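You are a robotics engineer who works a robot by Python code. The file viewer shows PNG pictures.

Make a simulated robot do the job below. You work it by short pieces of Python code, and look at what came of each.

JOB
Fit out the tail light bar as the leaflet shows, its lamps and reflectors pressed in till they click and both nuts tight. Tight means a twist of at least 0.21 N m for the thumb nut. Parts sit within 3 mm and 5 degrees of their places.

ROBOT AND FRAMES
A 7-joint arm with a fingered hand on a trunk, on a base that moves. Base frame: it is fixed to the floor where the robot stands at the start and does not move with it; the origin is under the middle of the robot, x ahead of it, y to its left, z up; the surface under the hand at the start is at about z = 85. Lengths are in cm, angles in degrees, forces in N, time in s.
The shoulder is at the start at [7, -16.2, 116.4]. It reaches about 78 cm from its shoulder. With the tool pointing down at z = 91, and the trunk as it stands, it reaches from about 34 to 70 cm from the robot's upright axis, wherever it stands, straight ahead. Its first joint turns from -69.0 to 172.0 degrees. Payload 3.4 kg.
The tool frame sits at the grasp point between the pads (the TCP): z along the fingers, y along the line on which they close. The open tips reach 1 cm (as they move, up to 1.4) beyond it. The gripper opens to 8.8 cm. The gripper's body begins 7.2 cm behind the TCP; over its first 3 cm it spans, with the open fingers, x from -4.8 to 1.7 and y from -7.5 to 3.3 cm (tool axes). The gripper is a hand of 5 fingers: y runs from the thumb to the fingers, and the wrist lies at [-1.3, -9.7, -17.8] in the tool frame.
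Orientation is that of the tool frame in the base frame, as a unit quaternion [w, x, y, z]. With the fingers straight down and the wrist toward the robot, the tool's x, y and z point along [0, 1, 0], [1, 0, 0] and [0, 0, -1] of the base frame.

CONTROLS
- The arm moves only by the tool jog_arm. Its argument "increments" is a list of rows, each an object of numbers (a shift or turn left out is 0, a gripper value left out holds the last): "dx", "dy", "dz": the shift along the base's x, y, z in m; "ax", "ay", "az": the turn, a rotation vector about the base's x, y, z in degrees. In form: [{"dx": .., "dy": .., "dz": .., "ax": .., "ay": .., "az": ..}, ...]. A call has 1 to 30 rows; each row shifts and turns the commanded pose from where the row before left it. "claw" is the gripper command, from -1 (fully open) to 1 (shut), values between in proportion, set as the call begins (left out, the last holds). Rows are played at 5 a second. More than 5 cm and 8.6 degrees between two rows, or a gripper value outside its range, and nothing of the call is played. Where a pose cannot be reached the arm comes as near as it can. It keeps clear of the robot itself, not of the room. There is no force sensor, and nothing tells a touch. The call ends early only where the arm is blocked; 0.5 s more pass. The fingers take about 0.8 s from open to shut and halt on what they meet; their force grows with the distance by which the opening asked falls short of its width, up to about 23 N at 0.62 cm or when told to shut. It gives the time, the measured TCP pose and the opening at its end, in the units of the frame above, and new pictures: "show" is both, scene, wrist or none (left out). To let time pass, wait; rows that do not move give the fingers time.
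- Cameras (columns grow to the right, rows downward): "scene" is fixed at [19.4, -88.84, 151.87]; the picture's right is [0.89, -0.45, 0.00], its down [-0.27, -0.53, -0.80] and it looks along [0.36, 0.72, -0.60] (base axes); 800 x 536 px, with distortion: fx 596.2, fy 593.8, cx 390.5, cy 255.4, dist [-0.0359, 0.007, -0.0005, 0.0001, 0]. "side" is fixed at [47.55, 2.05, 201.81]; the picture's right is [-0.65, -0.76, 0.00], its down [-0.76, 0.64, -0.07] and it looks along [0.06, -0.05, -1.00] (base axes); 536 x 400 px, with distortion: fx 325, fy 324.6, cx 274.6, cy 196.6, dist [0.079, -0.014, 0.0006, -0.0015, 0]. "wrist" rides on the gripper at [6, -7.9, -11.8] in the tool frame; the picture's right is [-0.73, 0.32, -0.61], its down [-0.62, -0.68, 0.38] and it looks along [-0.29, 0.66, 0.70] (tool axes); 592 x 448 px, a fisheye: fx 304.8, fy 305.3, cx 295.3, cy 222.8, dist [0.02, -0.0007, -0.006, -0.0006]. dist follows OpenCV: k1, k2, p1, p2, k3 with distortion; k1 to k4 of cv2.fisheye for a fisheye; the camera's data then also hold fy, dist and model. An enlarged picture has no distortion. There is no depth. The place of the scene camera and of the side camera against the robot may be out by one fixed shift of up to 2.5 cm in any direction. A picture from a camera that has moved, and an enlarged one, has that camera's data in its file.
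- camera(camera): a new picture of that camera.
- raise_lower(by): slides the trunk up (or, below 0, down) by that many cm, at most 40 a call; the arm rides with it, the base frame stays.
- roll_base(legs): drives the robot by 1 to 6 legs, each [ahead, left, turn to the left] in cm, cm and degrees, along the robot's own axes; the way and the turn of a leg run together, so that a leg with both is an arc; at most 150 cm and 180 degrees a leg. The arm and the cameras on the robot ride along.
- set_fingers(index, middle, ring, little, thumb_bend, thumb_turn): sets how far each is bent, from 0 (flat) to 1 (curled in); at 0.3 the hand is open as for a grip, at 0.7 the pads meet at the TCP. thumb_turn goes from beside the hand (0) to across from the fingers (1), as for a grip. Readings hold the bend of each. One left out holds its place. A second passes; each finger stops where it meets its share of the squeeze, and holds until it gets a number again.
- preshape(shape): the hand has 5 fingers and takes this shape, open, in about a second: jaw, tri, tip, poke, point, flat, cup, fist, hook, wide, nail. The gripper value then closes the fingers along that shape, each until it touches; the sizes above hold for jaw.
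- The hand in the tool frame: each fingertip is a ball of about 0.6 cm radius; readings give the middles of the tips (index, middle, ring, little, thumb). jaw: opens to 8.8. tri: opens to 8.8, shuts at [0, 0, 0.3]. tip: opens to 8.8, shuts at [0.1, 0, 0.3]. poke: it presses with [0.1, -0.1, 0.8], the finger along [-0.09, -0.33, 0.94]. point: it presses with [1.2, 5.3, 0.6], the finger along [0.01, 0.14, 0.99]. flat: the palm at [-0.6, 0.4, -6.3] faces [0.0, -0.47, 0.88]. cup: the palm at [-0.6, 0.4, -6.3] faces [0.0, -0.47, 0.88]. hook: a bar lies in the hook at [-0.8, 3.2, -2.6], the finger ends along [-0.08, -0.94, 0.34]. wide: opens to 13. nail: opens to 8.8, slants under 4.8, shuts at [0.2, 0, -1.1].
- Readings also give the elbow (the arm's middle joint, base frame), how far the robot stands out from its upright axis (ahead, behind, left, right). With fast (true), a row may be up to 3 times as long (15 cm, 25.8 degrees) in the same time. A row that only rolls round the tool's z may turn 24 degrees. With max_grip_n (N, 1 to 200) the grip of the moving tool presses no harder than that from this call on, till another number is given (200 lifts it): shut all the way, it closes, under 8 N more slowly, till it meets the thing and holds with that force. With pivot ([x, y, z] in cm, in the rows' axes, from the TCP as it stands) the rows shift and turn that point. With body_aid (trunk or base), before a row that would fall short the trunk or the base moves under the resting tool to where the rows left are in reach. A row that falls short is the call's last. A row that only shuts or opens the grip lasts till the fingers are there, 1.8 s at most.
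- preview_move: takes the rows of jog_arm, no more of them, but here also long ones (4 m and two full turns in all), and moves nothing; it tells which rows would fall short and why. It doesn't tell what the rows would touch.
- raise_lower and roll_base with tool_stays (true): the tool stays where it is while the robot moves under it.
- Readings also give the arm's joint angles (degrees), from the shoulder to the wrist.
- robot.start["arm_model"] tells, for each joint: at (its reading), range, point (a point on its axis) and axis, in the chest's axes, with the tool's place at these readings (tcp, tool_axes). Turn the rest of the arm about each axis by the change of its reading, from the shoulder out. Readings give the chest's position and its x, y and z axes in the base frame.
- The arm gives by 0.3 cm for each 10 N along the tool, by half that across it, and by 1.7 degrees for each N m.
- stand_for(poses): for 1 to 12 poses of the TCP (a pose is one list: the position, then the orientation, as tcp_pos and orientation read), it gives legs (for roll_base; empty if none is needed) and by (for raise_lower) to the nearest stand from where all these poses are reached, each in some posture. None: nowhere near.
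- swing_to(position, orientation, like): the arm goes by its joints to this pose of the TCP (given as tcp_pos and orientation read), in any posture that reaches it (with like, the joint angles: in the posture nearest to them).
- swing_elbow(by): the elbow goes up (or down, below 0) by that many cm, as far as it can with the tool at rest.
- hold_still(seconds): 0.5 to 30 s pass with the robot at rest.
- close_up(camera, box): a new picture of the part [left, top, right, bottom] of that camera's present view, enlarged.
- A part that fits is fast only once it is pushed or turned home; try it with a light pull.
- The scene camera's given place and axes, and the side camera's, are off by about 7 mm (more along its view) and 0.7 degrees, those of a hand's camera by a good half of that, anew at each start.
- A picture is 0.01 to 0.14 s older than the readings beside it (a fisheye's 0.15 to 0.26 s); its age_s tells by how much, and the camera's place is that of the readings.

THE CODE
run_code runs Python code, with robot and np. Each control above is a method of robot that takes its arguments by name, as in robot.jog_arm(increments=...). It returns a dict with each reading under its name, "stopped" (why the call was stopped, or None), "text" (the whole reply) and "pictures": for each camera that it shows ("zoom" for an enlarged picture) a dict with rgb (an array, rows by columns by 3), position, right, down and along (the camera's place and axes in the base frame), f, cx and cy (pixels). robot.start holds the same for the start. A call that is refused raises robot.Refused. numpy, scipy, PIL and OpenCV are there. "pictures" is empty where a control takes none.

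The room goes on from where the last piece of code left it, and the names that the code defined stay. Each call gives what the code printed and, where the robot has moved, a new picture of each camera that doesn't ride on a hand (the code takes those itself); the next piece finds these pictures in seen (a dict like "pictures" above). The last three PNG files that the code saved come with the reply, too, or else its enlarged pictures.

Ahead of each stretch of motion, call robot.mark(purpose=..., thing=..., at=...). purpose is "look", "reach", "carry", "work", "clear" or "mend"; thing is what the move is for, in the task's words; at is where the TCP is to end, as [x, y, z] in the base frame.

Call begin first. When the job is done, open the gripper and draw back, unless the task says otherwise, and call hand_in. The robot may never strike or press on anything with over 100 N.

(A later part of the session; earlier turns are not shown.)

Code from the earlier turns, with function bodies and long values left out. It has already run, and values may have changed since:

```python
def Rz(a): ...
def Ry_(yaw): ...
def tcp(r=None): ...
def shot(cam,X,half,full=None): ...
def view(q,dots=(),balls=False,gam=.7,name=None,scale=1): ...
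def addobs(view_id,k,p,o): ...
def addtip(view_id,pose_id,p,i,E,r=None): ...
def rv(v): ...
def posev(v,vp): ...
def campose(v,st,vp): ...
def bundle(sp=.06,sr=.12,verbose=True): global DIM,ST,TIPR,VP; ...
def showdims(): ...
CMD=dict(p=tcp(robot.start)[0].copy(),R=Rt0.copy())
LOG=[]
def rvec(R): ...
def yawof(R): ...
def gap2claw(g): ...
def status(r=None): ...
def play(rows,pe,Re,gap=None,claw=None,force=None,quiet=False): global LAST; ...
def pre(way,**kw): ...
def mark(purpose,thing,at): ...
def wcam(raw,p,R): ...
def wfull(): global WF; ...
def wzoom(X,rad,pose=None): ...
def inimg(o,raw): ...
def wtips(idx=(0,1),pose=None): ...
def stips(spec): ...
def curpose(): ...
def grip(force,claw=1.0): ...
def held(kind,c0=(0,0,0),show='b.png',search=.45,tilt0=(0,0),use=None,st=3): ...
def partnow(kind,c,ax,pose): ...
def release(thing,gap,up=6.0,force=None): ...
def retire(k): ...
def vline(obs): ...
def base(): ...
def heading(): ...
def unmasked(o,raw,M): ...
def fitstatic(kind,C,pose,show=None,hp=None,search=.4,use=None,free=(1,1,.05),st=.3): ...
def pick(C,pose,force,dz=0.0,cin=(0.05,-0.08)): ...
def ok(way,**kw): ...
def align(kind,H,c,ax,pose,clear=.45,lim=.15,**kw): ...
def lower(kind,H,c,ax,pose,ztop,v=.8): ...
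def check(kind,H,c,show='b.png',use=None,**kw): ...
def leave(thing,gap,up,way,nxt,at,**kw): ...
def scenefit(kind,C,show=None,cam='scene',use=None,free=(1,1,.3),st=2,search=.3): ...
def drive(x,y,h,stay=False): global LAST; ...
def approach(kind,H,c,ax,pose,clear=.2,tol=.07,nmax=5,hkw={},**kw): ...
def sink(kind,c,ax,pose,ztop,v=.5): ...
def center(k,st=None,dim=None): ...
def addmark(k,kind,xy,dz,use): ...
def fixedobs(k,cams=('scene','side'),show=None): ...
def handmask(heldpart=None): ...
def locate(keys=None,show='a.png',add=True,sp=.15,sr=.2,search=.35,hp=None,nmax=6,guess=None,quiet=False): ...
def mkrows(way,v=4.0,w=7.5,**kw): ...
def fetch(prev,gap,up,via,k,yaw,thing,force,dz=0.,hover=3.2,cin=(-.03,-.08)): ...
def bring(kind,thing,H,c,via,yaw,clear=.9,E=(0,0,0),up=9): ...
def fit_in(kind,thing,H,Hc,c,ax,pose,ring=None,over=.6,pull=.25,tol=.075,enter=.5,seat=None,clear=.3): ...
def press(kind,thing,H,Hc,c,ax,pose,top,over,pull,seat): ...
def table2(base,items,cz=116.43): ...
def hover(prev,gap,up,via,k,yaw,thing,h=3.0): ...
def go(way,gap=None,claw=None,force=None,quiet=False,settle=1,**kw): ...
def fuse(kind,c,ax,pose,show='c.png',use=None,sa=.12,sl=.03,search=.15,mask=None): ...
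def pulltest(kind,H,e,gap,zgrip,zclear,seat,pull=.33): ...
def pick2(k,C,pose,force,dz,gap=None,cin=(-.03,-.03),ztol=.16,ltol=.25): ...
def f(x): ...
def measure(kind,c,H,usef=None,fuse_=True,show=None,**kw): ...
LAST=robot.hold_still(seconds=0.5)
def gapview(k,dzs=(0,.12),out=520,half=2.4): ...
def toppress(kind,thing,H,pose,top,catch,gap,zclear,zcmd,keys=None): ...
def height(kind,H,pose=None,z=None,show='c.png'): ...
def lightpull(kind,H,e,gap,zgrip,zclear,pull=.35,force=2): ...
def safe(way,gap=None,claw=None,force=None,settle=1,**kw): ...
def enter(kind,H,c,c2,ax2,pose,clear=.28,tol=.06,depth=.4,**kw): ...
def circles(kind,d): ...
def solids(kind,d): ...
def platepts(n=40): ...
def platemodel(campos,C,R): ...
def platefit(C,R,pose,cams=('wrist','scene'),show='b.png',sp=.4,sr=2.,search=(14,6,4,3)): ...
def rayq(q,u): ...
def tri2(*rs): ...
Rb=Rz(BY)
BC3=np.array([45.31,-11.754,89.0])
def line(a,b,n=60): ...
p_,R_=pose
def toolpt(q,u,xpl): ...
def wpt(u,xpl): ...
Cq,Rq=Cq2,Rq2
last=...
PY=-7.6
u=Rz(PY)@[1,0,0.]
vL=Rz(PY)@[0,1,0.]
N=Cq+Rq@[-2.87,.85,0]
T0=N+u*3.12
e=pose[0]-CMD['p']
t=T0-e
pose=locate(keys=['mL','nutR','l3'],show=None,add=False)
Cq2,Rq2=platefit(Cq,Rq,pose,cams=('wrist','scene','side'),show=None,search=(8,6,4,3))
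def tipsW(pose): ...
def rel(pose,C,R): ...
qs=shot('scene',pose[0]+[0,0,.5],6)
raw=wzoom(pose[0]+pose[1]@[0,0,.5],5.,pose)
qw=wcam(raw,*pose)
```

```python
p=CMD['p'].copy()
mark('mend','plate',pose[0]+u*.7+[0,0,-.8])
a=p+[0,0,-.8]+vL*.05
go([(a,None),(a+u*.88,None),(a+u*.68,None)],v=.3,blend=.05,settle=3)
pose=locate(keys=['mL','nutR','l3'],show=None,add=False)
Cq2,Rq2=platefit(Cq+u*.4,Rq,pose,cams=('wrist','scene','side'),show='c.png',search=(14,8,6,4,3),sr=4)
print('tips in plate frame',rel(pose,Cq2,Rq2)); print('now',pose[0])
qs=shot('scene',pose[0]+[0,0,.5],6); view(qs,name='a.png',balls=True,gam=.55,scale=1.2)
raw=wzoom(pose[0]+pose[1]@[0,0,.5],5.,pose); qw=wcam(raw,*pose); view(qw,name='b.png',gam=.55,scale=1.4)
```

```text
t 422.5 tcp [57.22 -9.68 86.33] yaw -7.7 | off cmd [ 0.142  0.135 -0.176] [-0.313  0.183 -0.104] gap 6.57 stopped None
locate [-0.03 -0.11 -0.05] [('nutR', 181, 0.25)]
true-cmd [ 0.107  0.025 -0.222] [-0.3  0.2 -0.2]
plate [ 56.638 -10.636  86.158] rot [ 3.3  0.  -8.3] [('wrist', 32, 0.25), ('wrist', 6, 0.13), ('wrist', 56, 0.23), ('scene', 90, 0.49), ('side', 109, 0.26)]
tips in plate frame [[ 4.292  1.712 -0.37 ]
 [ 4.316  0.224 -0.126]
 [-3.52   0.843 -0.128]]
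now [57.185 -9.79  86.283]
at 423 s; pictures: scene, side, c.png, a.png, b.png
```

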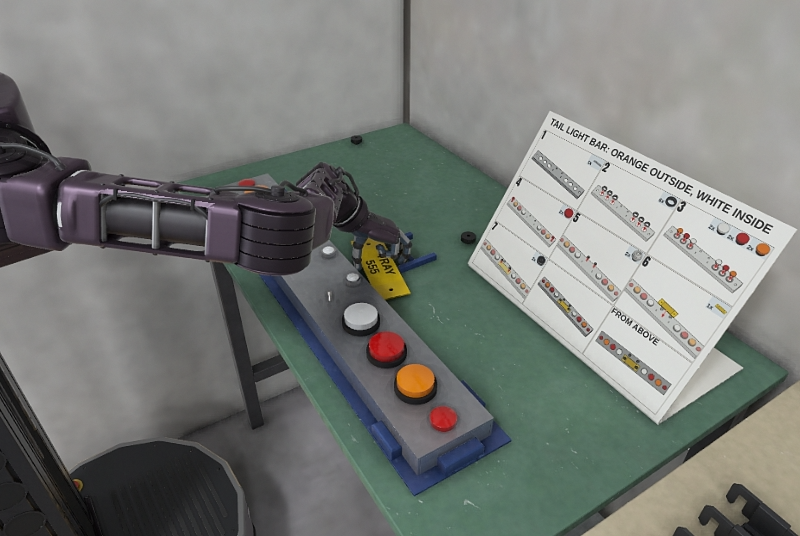

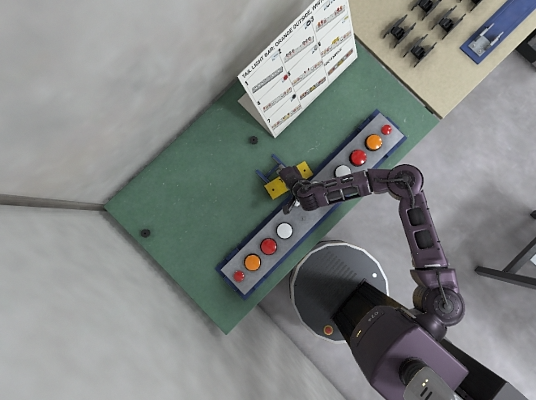

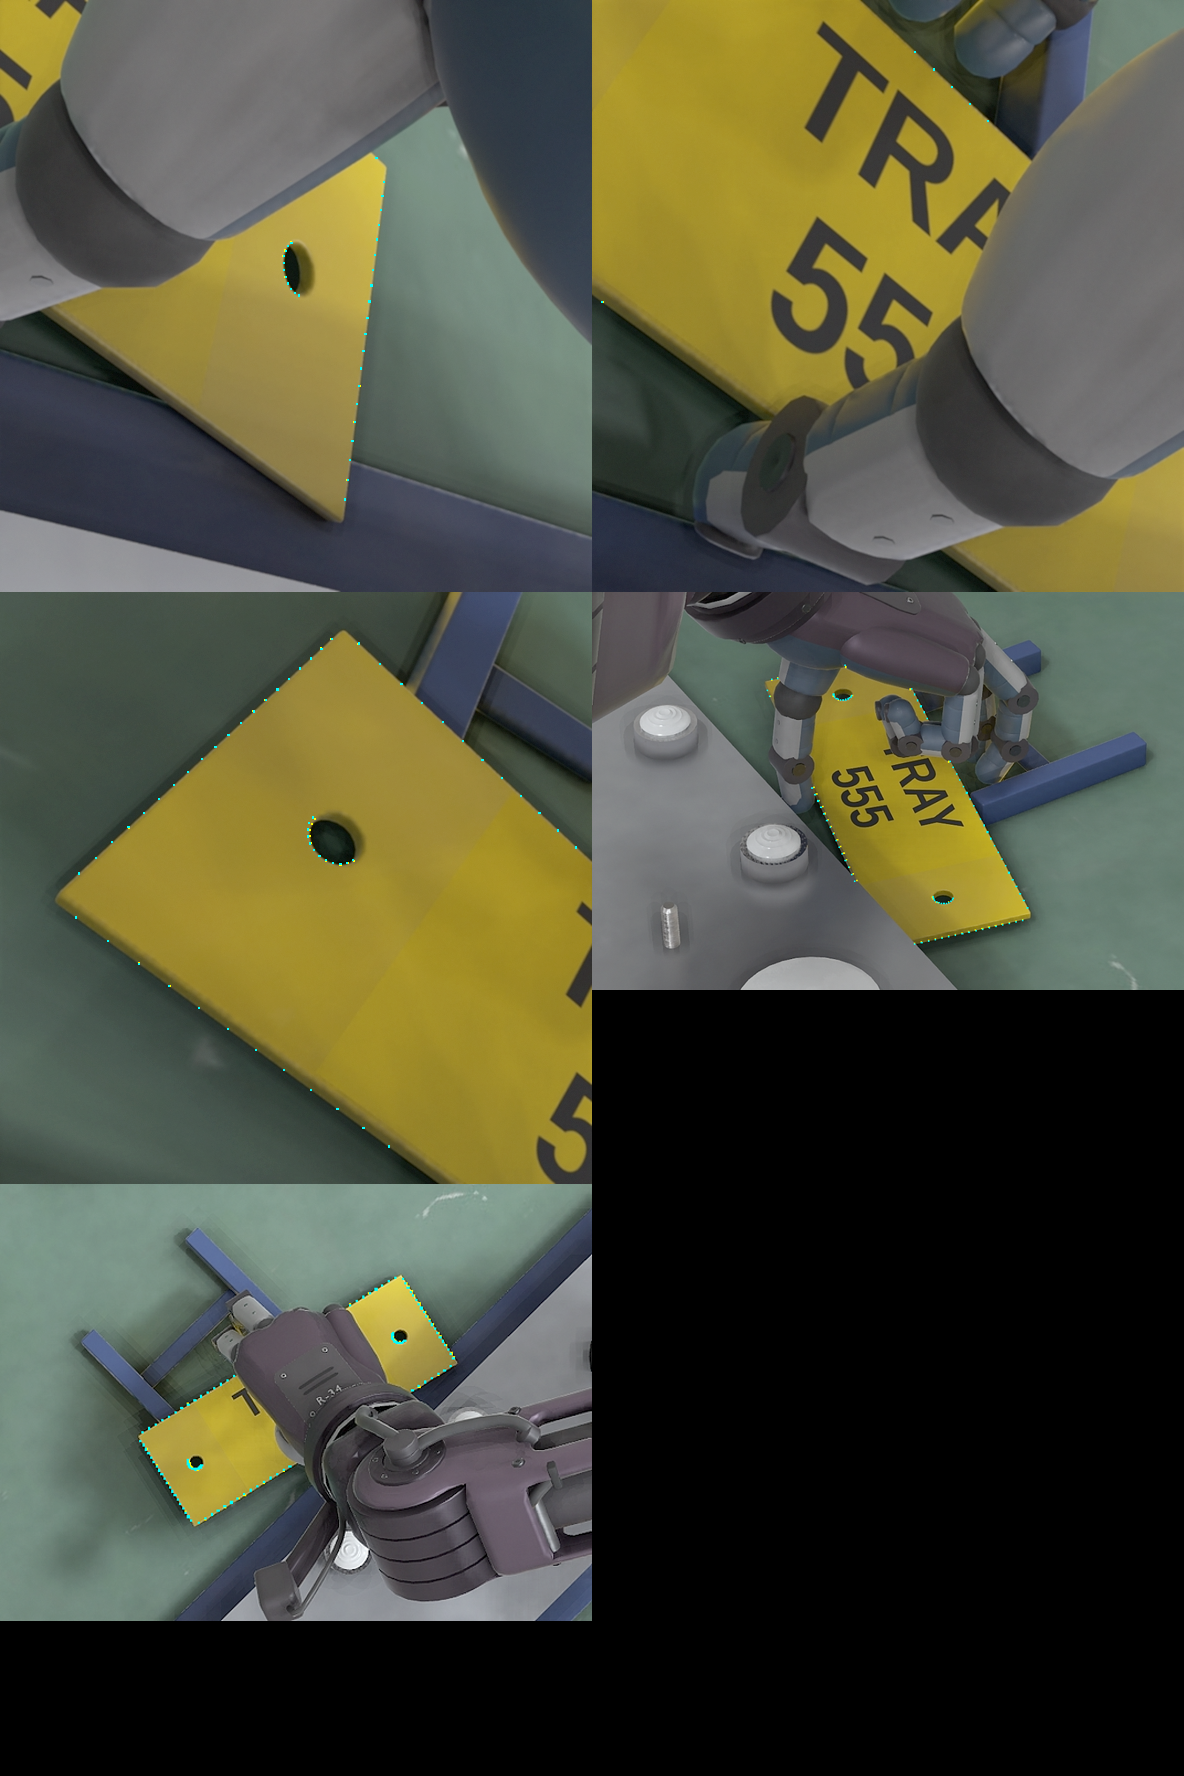

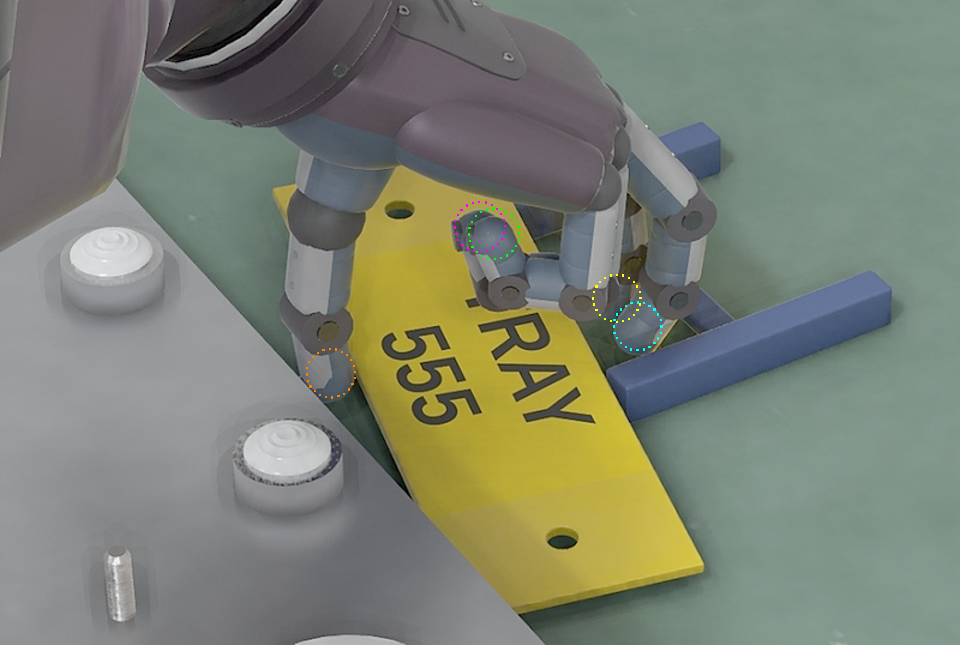

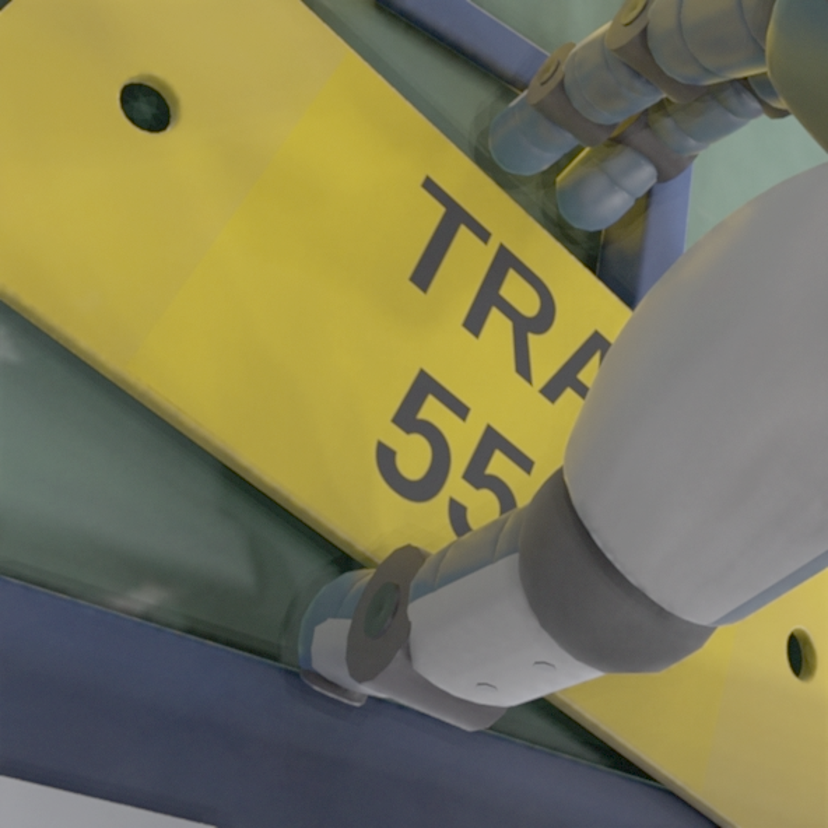

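```python
Cq,Rq=Cq2,Rq2; PY=-8.3; u=Rz(PY)@[1,0,0.]; vL=Rz(PY)@[0,1,0.]
p=CMD['p'].copy(); mark('mend','plate',pose[0]-u*.33+[0,0,-.35])
a=p-u*.33-vL*.15
Rg=rv(u*2.5-vL*1.4)@Ry_(PY+.15)
go([(a,PY+.15)],v=.4,settle=0,quiet=True)
go([(a+[0,0,-.33],Rg)],v=.2,w=1.6,gap=6.0,settle=2)
pose=locate(keys=['mL','nutR'],show=None,add=False)
Cq2,Rq2=platefit(Cq,Rq,pose,cams=('wrist','scene','side'),show=None,search=(10,6,4,3))
print('tips in plate frame',rel(pose,Cq2,Rq2)); print('now',pose[0],'tips',tipsW(pose)[[0,1,4]])
qs=shot('scene',pose[0]+[0,0,.5],5); view(qs,name='a.png',balls=True,gam=.55,scale=1.2)
raw=wzoom(pose[0]+pose[1]@[0,0,.5],4.5,pose); qw=wcam(raw,*pose); view(qw,name='b.png',gam=.55,scale=1.4)
```

```text
t 424.9 tcp [56.9  -9.84 86.11] yaw -8.1 | off cmd [ 0.17   0.076 -0.066] [-0.164  0.539  0.045] gap 5.95 stopped None
locate [-0.09 -0.05 -0.08] [('nutR', 183, 0.25)]
true-cmd [ 0.085  0.023 -0.147] [-0.2  0.5  0. ]
plate [ 56.7   -10.633  86.171] rot [ 3.23  0.05 -9.6 ] [('wrist', 33, 0.23), ('wrist', 2, 0.12), ('wrist', 48, 0.24), ('scene', 77, 0.47), ('side', 110, 0.25)]
tips in plate frame [[ 3.477  1.634 -0.538]
 [ 3.734  0.103 -0.388]
 [-3.634  0.633 -0.366]]
now [56.815 -9.893 86.029] tips [[ 60.402  -9.574  85.706]
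 [ 60.4   -11.133  85.769]
 [ 53.223  -9.384  85.861]]
at 425 s; pictures: scene, side, a.png, b.png
```

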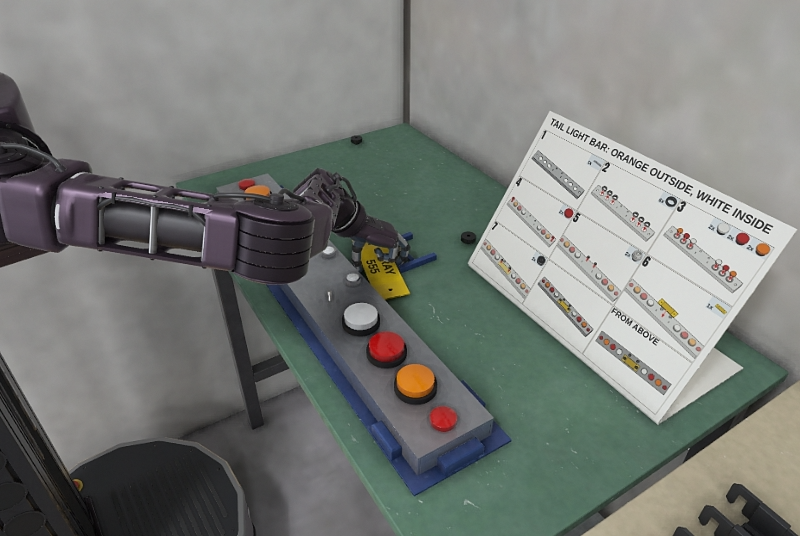

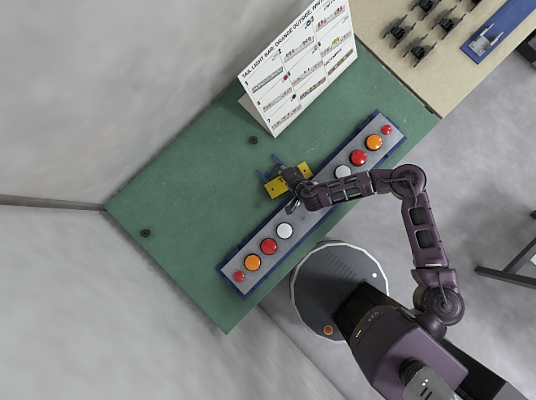

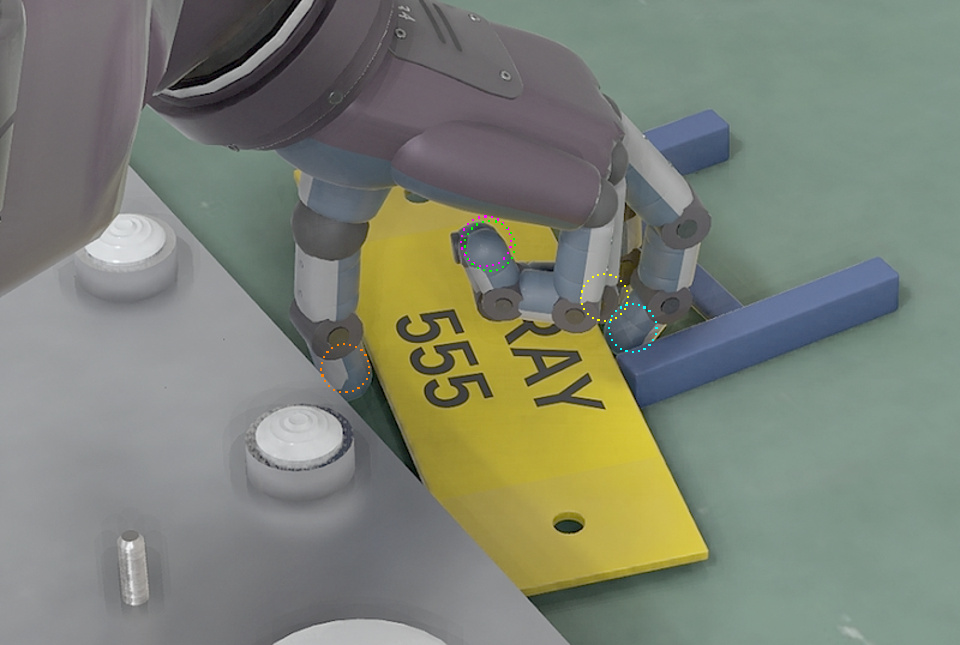

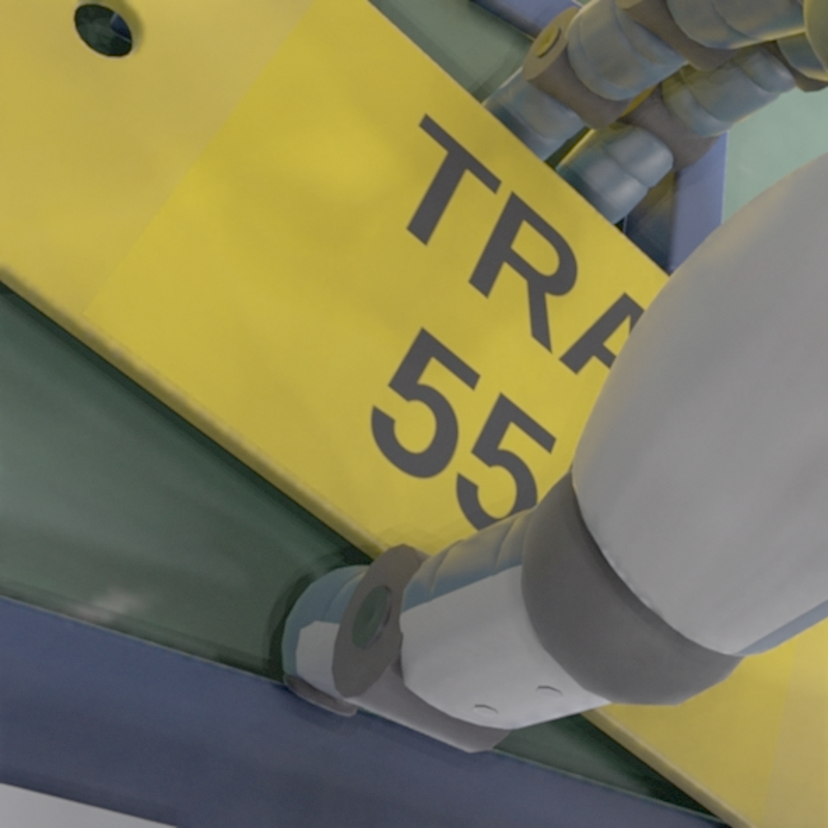

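```python
mark('mend','plate',pose[0]+[0,0,-.1])
go([(CMD['p']+[0,0,-.1],None)],v=.1,gap=5.2,force=3,settle=4)
pose=locate(keys=['mL','nutR'],show=None,add=False)
Cq2,Rq2=platefit(Cq2,Rq2,pose,cams=('wrist','scene','side'),show=None,search=(10,6,4,3))
print('tips in plate frame',rel(pose,Cq2,Rq2)); print('now',pose[0],LAST['fingertips'])
qs=shot('scene',pose[0]+[0,0,.5],5); view(qs,name='a.png',balls=True,gam=.55,scale=1.2)
raw=wzoom(pose[0]+pose[1]@[0,0,.5],4.5,pose); qw=wcam(raw,*pose); view(qw,name='b.png',gam=.55,scale=1.4)
```

```text
t 427.1 tcp [56.85 -9.81 86.07] yaw -8.1 | off cmd [ 0.12   0.106 -0.006] [-0.176  0.377  0.041] gap 5.48 stopped None
locate [-0.09 -0.06 -0.11] [('nutR', 182, 0.26)]
true-cmd [ 0.034  0.047 -0.116] [-0.2  0.4  0. ]
plate [ 56.708 -10.623  86.176] rot [ 3.27 -0.16 -9.85] [('wrist', 33, 0.26), ('wrist', 1, 0.23), ('wrist', 47, 0.25), ('scene', 70, 0.62), ('side', 113, 0.25)]
tips in plate frame [[ 3.33   1.586 -0.609]
 [ 3.373  0.147 -0.573]
 [-3.357  0.655 -0.559]]
now [56.764 -9.869 85.96 ] [[0.75, 3.42, 0.4], [-0.69, 3.42, 0.39], [-2.08, -0.43, -5.12], [-3.06, -0.61, -5.49], [0.02, -3.29, 0.24]]
at 427 s; pictures: scene, side, a.png, b.png
```

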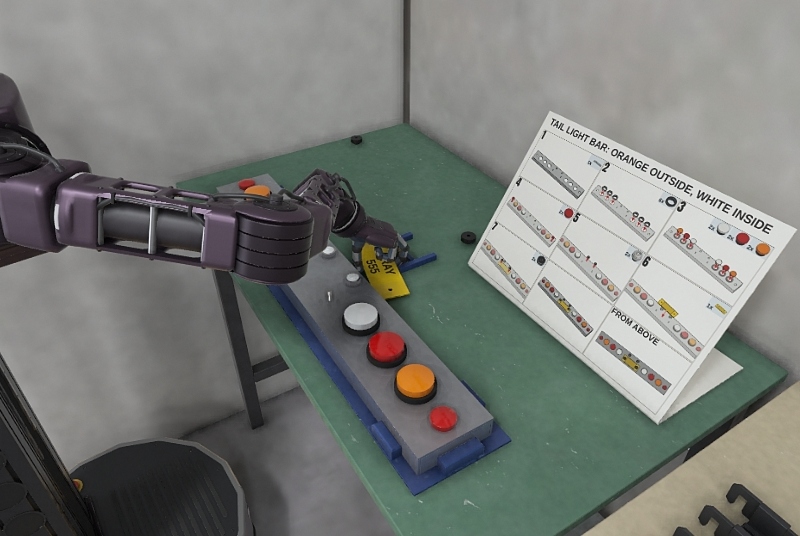

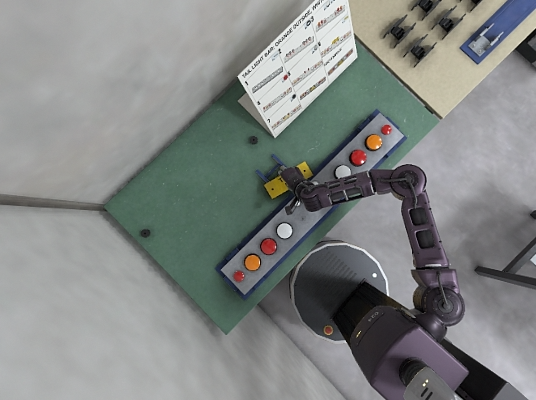

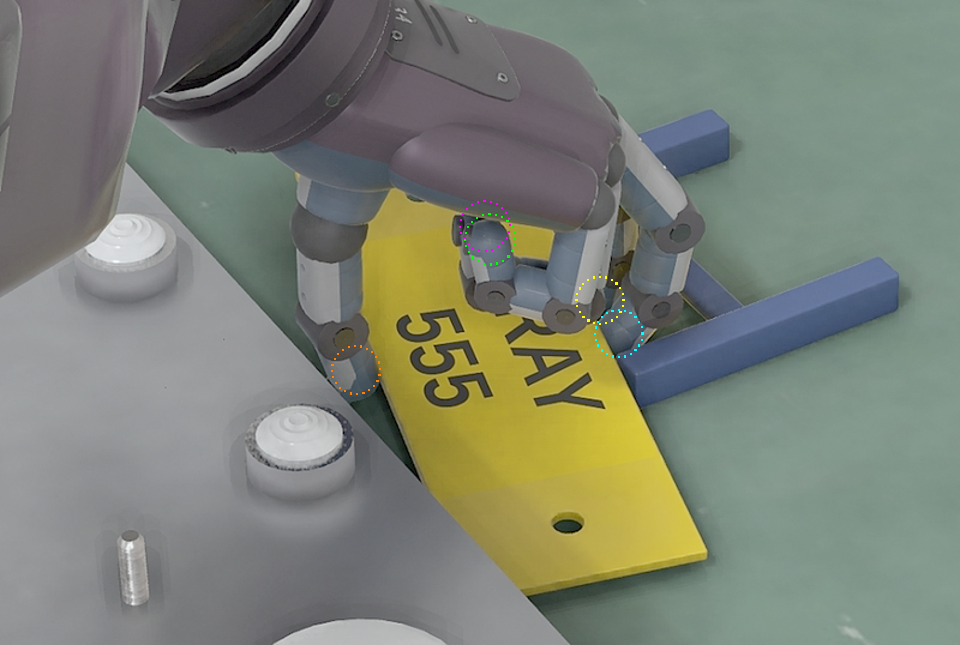

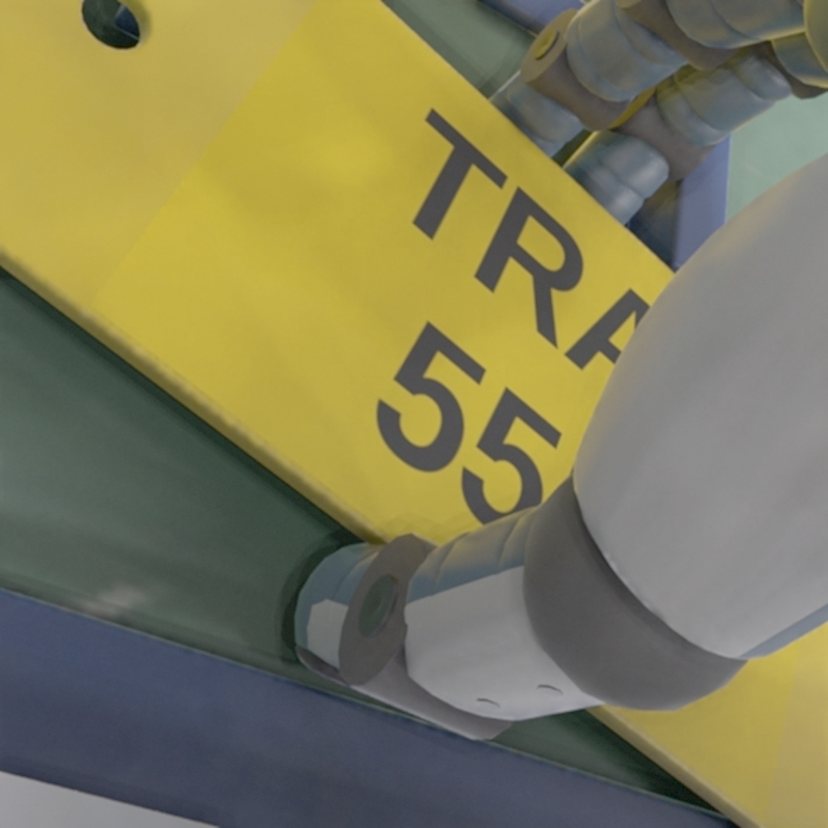

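```python
mark('mend','plate',pose[0]+[0,0,1.1])
cp=pose[1].T@(Cq2-pose[0]); Rrel=pose[1].T@Rq2
go([(CMD['p']+[0,0,1.2]-u*.08,None)],v=.45,settle=4)
pose=locate(keys=['mL','nutR'],show=None,add=False)
Cq3,Rq3=platefit(pose[0]+pose[1]@cp,pose[1]@Rrel,pose,cams=('wrist','scene','side'),show='c.png',search=(16,10,6,4,3),sr=4)
print('tips in plate frame',rel(pose,Cq3,Rq3)); print('now',pose[0],LAST['fingertips'])
print('in hand',cp,'->',pose[1].T@(Cq3-pose[0]),rvec(pose[1].T@Rq3@Rrel.T))
qs=shot('scene',pose[0]+[0,0,.5],6); view(qs,name='a.png',balls=True,gam=.55,scale=1.2)
```

```text
t 429.0 tcp [ 56.9  -10.    86.99] yaw -8.1 | off cmd [ 0.249 -0.096 -0.286] [-0.164  0.539  0.045] gap 5.49 stopped None
locate [-0.    0.08 -0.01] [('mL', 76, 0.91), ('nutR', 177, 0.26)]
true-cmd [ 0.245 -0.012 -0.293] [-0.2  0.4  0. ]
plate [ 56.787 -10.696  87.171] rot [10.3  -0.52 -9.83] [('wrist', 30, 0.47), ('wrist', 11, 1.21), ('wrist', 52, 0.39), ('scene', 66, 0.78), ('side', 110, 0.25)]
tips in plate frame [[ 3.379  1.541 -0.764]
 [ 3.42   0.164 -0.509]
 [-3.308  0.616 -0.628]]
now [56.895 -9.917 86.983] [[0.75, 3.42, 0.4], [-0.65, 3.42, 0.34], [-2.08, -0.43, -5.12], [-3.06, -0.61, -5.49], [0.02, -3.29, 0.24]]
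in hand [-0.745  0.055 -0.244] -> [-0.779  0.006 -0.22 ] [0.021 7.039 0.18 ]
at 429 s; pictures: scene, side, c.png, a.png
```

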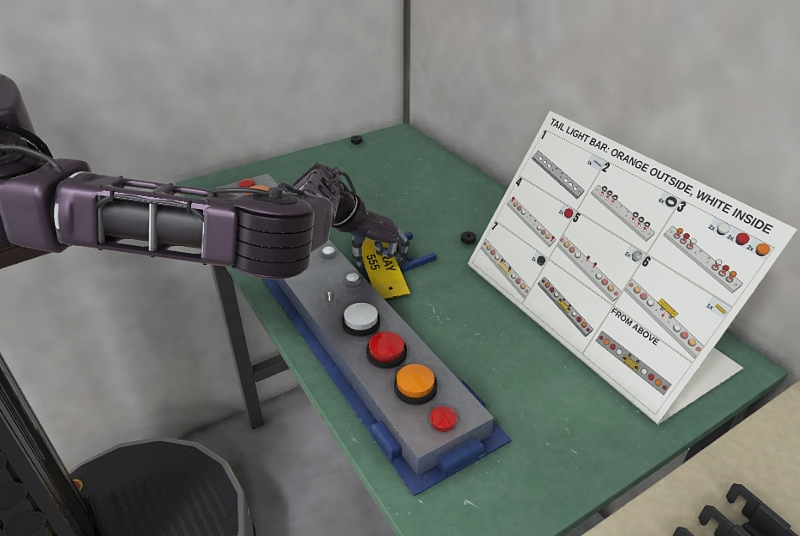

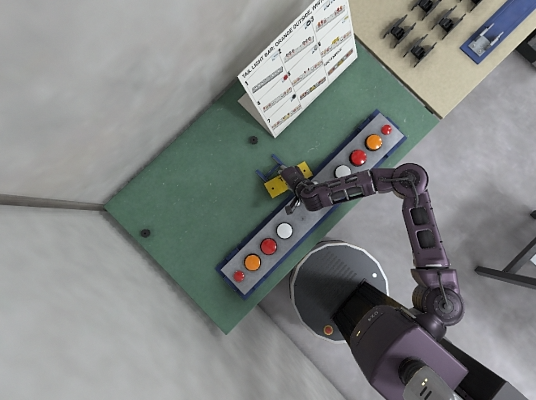

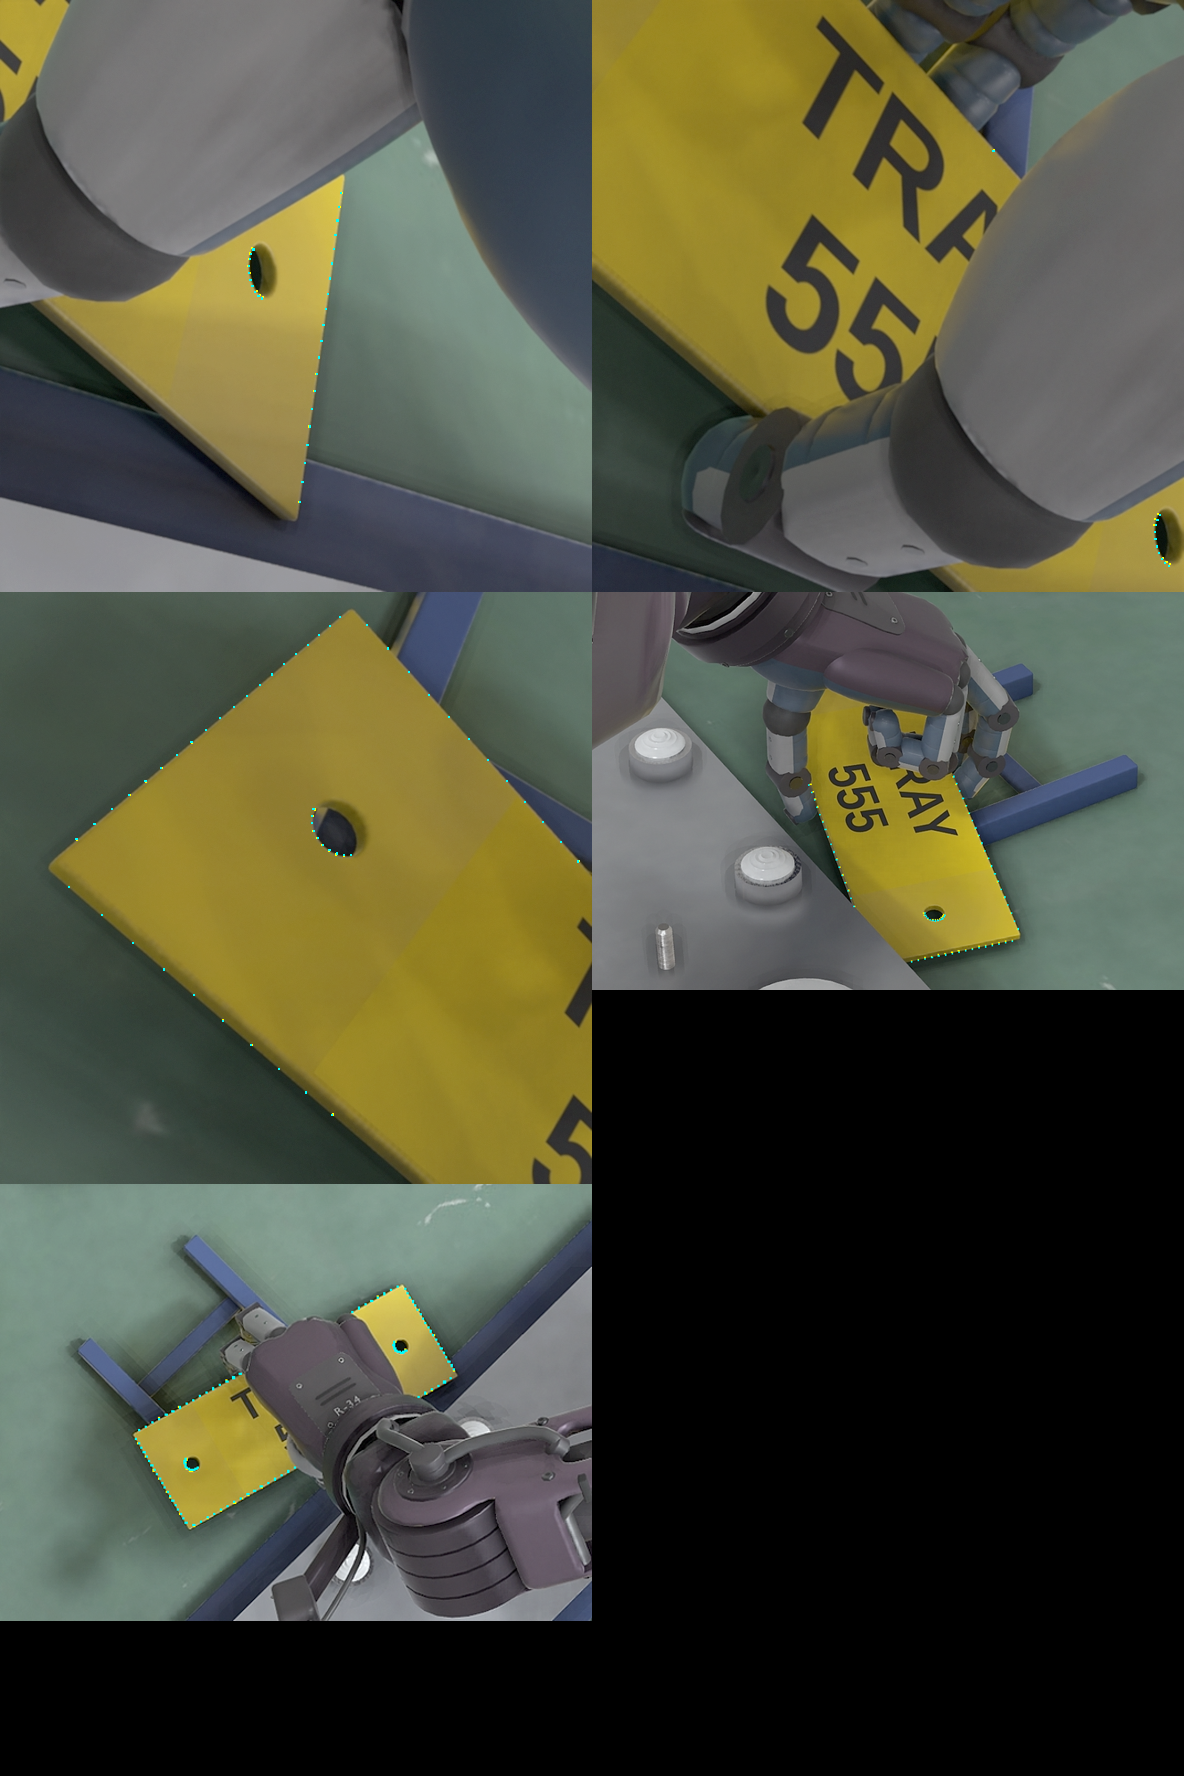

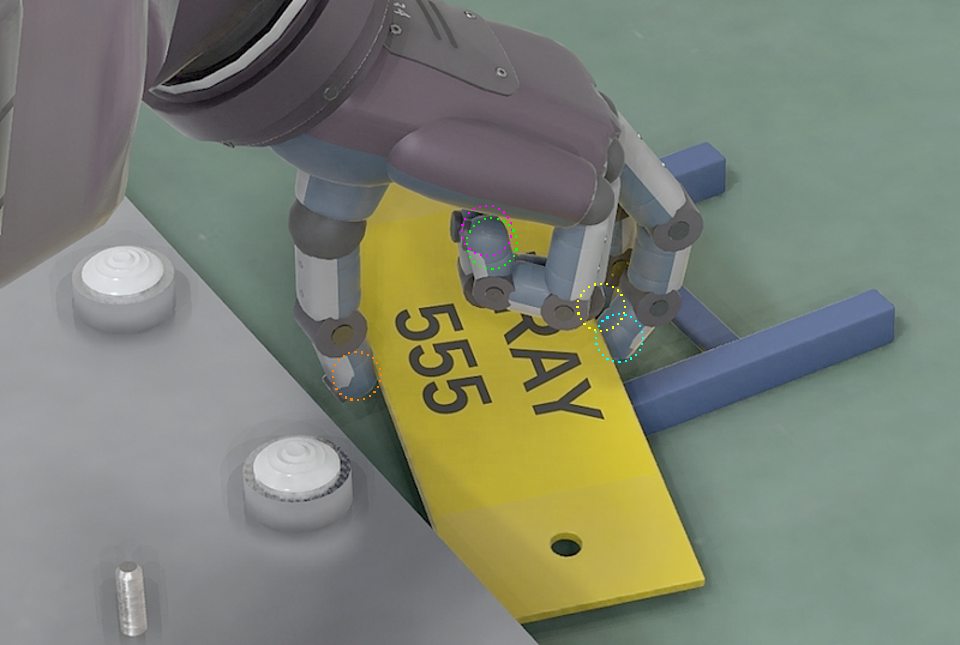

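```python
e=pose[0]-CMD['p']; p=CMD['p'].copy()
goal=np.array([62.75,-7.7,86.2]); t=goal-np.array([.15,0,-.25])
mark('mend','plate',goal)
R1=rv(u*2.5-vL*1.0)@Ry_(-4); R2=Ry_(4.5)
way=[(p+[.3,0,.3],None),(p+[3.4,.7,.3],R1),(t+[0,0,1.0],R2),(t,R2)]
safe(way,force=4,v=1.0,w=3,blend=.5,settle=3)
pose=locate(keys=['mL','nutR'],show=None,add=False)
Cq,Rq=platefit(np.r_[pose[0][:2]+[0,-.78],86.5],Rz(2.8),pose,cams=('wrist','scene','side'),show='c.png',search=(20,12,6,4,3),sr=4)
print('tips in plate frame',rel(pose,Cq,Rq)); print('now',pose[0],LAST['fingertips'])
```

```text
t 432.0 tcp [62.7  -7.66 86.26] yaw 4.5 | off cmd [ 0.1   0.04 -0.19] [-0.078 -0.084  0.036] gap 5.26 stopped None
Traceback (most recent call last):
  File "code120", line 7, in <module>
    pose=locate(keys=['mL','nutR'],show=None,add=False)
  File "code43", line 50, in locate
    x=least_squares(f,x).x
      ~~~~~~~~~~~~~^^^^^
  File "code43", line 42, in f
    f.r=r; r=np.concatenate(r); return np.r_[r/(1+(r/f.sc)**2)**.4/2,x[:3]/sp,x[3:]/sr]
             ~~~~~~~~~~~~~~^^^
ValueError: need at least one array to concatenate
at 432 s; pictures: scene, side
```

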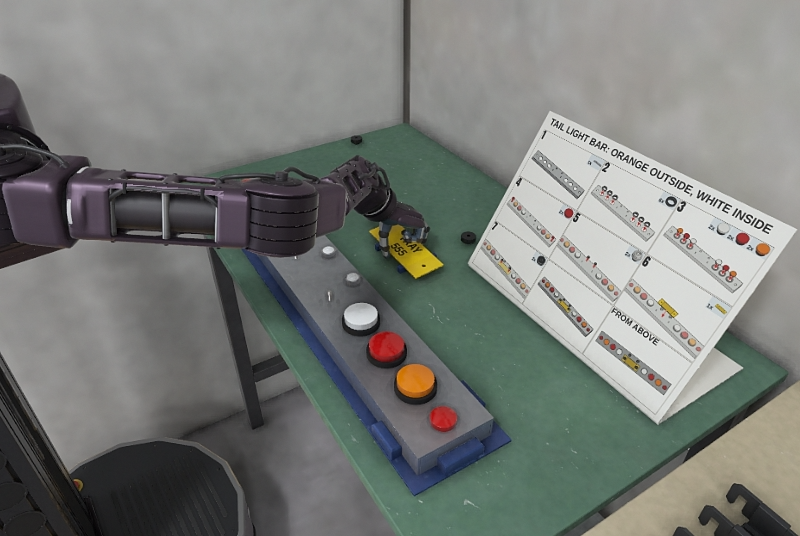

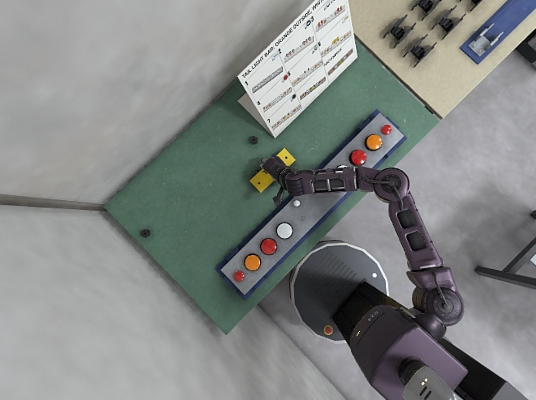

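```python
def handpose():
    p,R=tcp(); return (p+CMD['p']+[.15,0,-.25])/2+[0,0,-.04],R
pose=handpose()
Cq,Rq=platefit(np.r_[pose[0][:2]+[0,-.78],86.5],Rz(2.8),pose,cams=('wrist','scene','side'),show='c.png',search=(20,12,6,4,3),sr=4)
print('tips in plate frame',rel(pose,Cq,Rq)); print('now',pose[0],LAST['fingertips'])
qs=shot('scene',pose[0]+[0,0,.5],6); view(qs,name='a.png',balls=True,gam=.55,scale=1.2)
```

```text
plate [62.933 -8.477 86.855] rot [ 0.37 -6.86  3.1 ] [('wrist', 31, 0.51), ('wrist', 3, 2.66), ('wrist', 52, 0.34), ('scene', 90, 0.43), ('side', 111, 0.3)]
tips in plate frame [[ 2.974  1.555 -1.302]
 [ 2.866  0.221 -1.383]
 [-3.379  0.696 -0.602]]
now [62.725 -7.68  86.19 ] [[0.67, 3.29, 0.27], [-0.66, 3.16, 0.37], [-2.15, -0.58, -4.76], [-3.15, -0.65, -5.25], [-0.03, -3.12, 0.33]]
at 432 s; pictures: c.png, a.png
```

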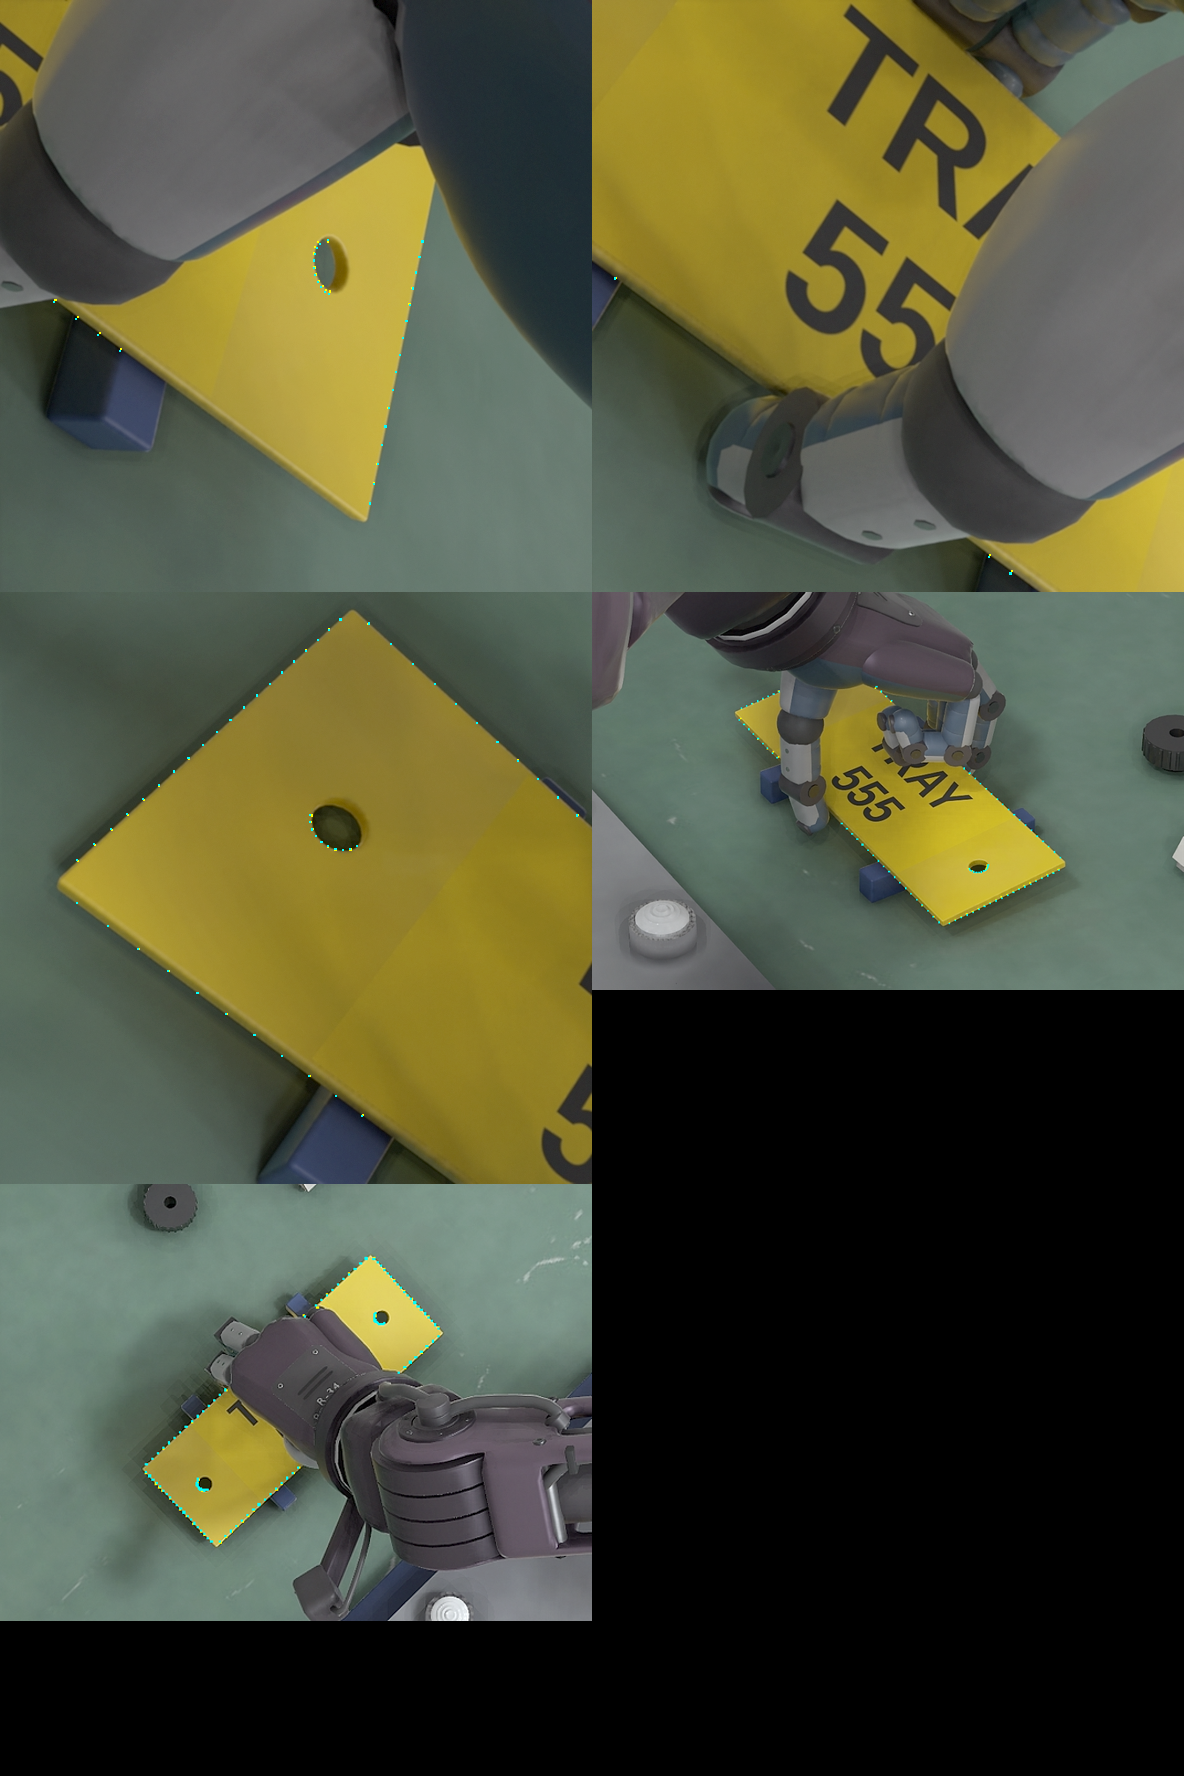

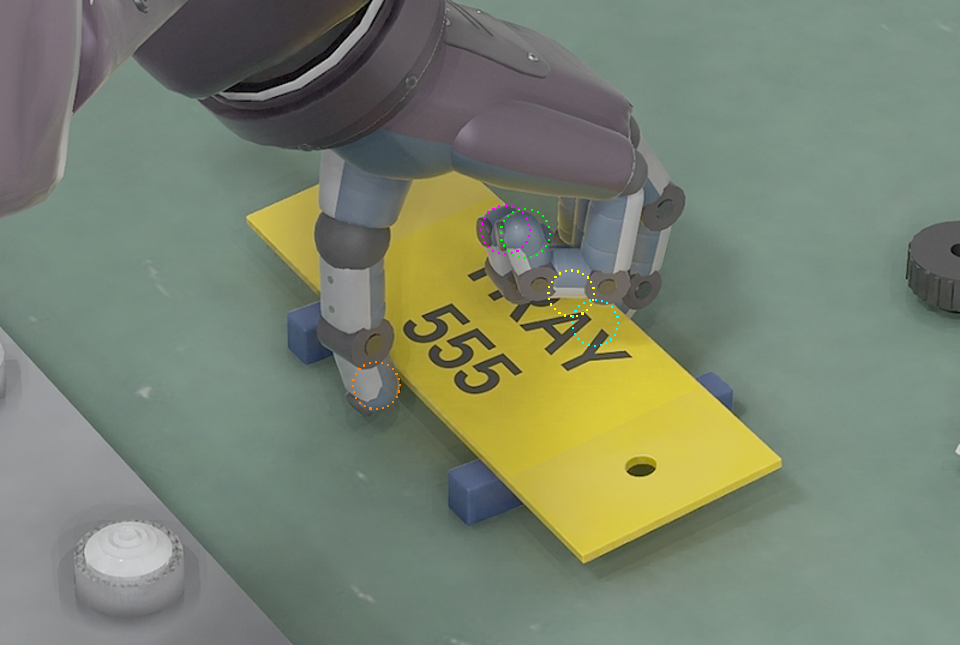

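```python
p=CMD['p'].copy(); d=np.array([.1,Cq[1]-pose[0][1],0]); d[0]+=-d[1]*np.tan(np.radians(3.1))
mark('mend','plate',pose[0]+d+[0,0,-.1])
play([{},{}],CMD['p'],CMD['R'],gap=6.2,quiet=True)
go([(p+d+[0,0,-.12],None)],v=.5,settle=3)
pose=handpose()
Cq,Rq=platefit(np.r_[Cq[:2],86.5],Rz(3.1),pose,cams=('scene','side'),show=None,search=(14,6,4,3),sr=2)
# hand pose against the plate from the wrist camera alone
Cw,Rw=platefit(Cq,Rq,pose,cams=('wrist',),show='c.png',search=(14,6,4,3),sr=.4)
print('tips in plate frame',rel(pose,Cq,Rq),rel(pose,Cw,Rw)); print('now',pose[0],LAST['fingertips'])
qs=shot('scene',pose[0]+[0,0,.5],6); view(qs,name='a.png',balls=True,gam=.55,scale=1.2)
```

```text
t 434.5 tcp [62.84 -8.33 86.2 ] yaw 4.5 | off cmd [ 0.097  0.167 -0.13 ] [-0.078 -0.084  0.036] gap 6.33 stopped None
plate [62.847 -8.415 86.509] rot [-0.11  0.28  4.3 ] [('scene', 99, 0.02), ('side', 111, 0.25)]
plate [62.941 -8.446 86.535] rot [0.03 0.01 4.47] [('wrist', 40, 0.26), ('wrist', 9, 0.23), ('wrist', 56, 0.24)]
tips in plate frame [[ 3.64   0.786 -0.716]
 [ 3.677 -0.654 -0.816]
 [-3.667  0.016 -0.702]] [[ 3.548  0.811 -0.761]
 [ 3.58  -0.629 -0.858]
 [-3.761  0.063 -0.71 ]]
now [62.867 -8.413 86.1  ] [[0.77, 3.62, 0.33], [-0.67, 3.65, 0.43], [-2.14, -0.61, -4.53], [-3.04, -0.69, -5.21], [0.03, -3.69, 0.27]]
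at 435 s; pictures: scene, side, c.png, a.png
```

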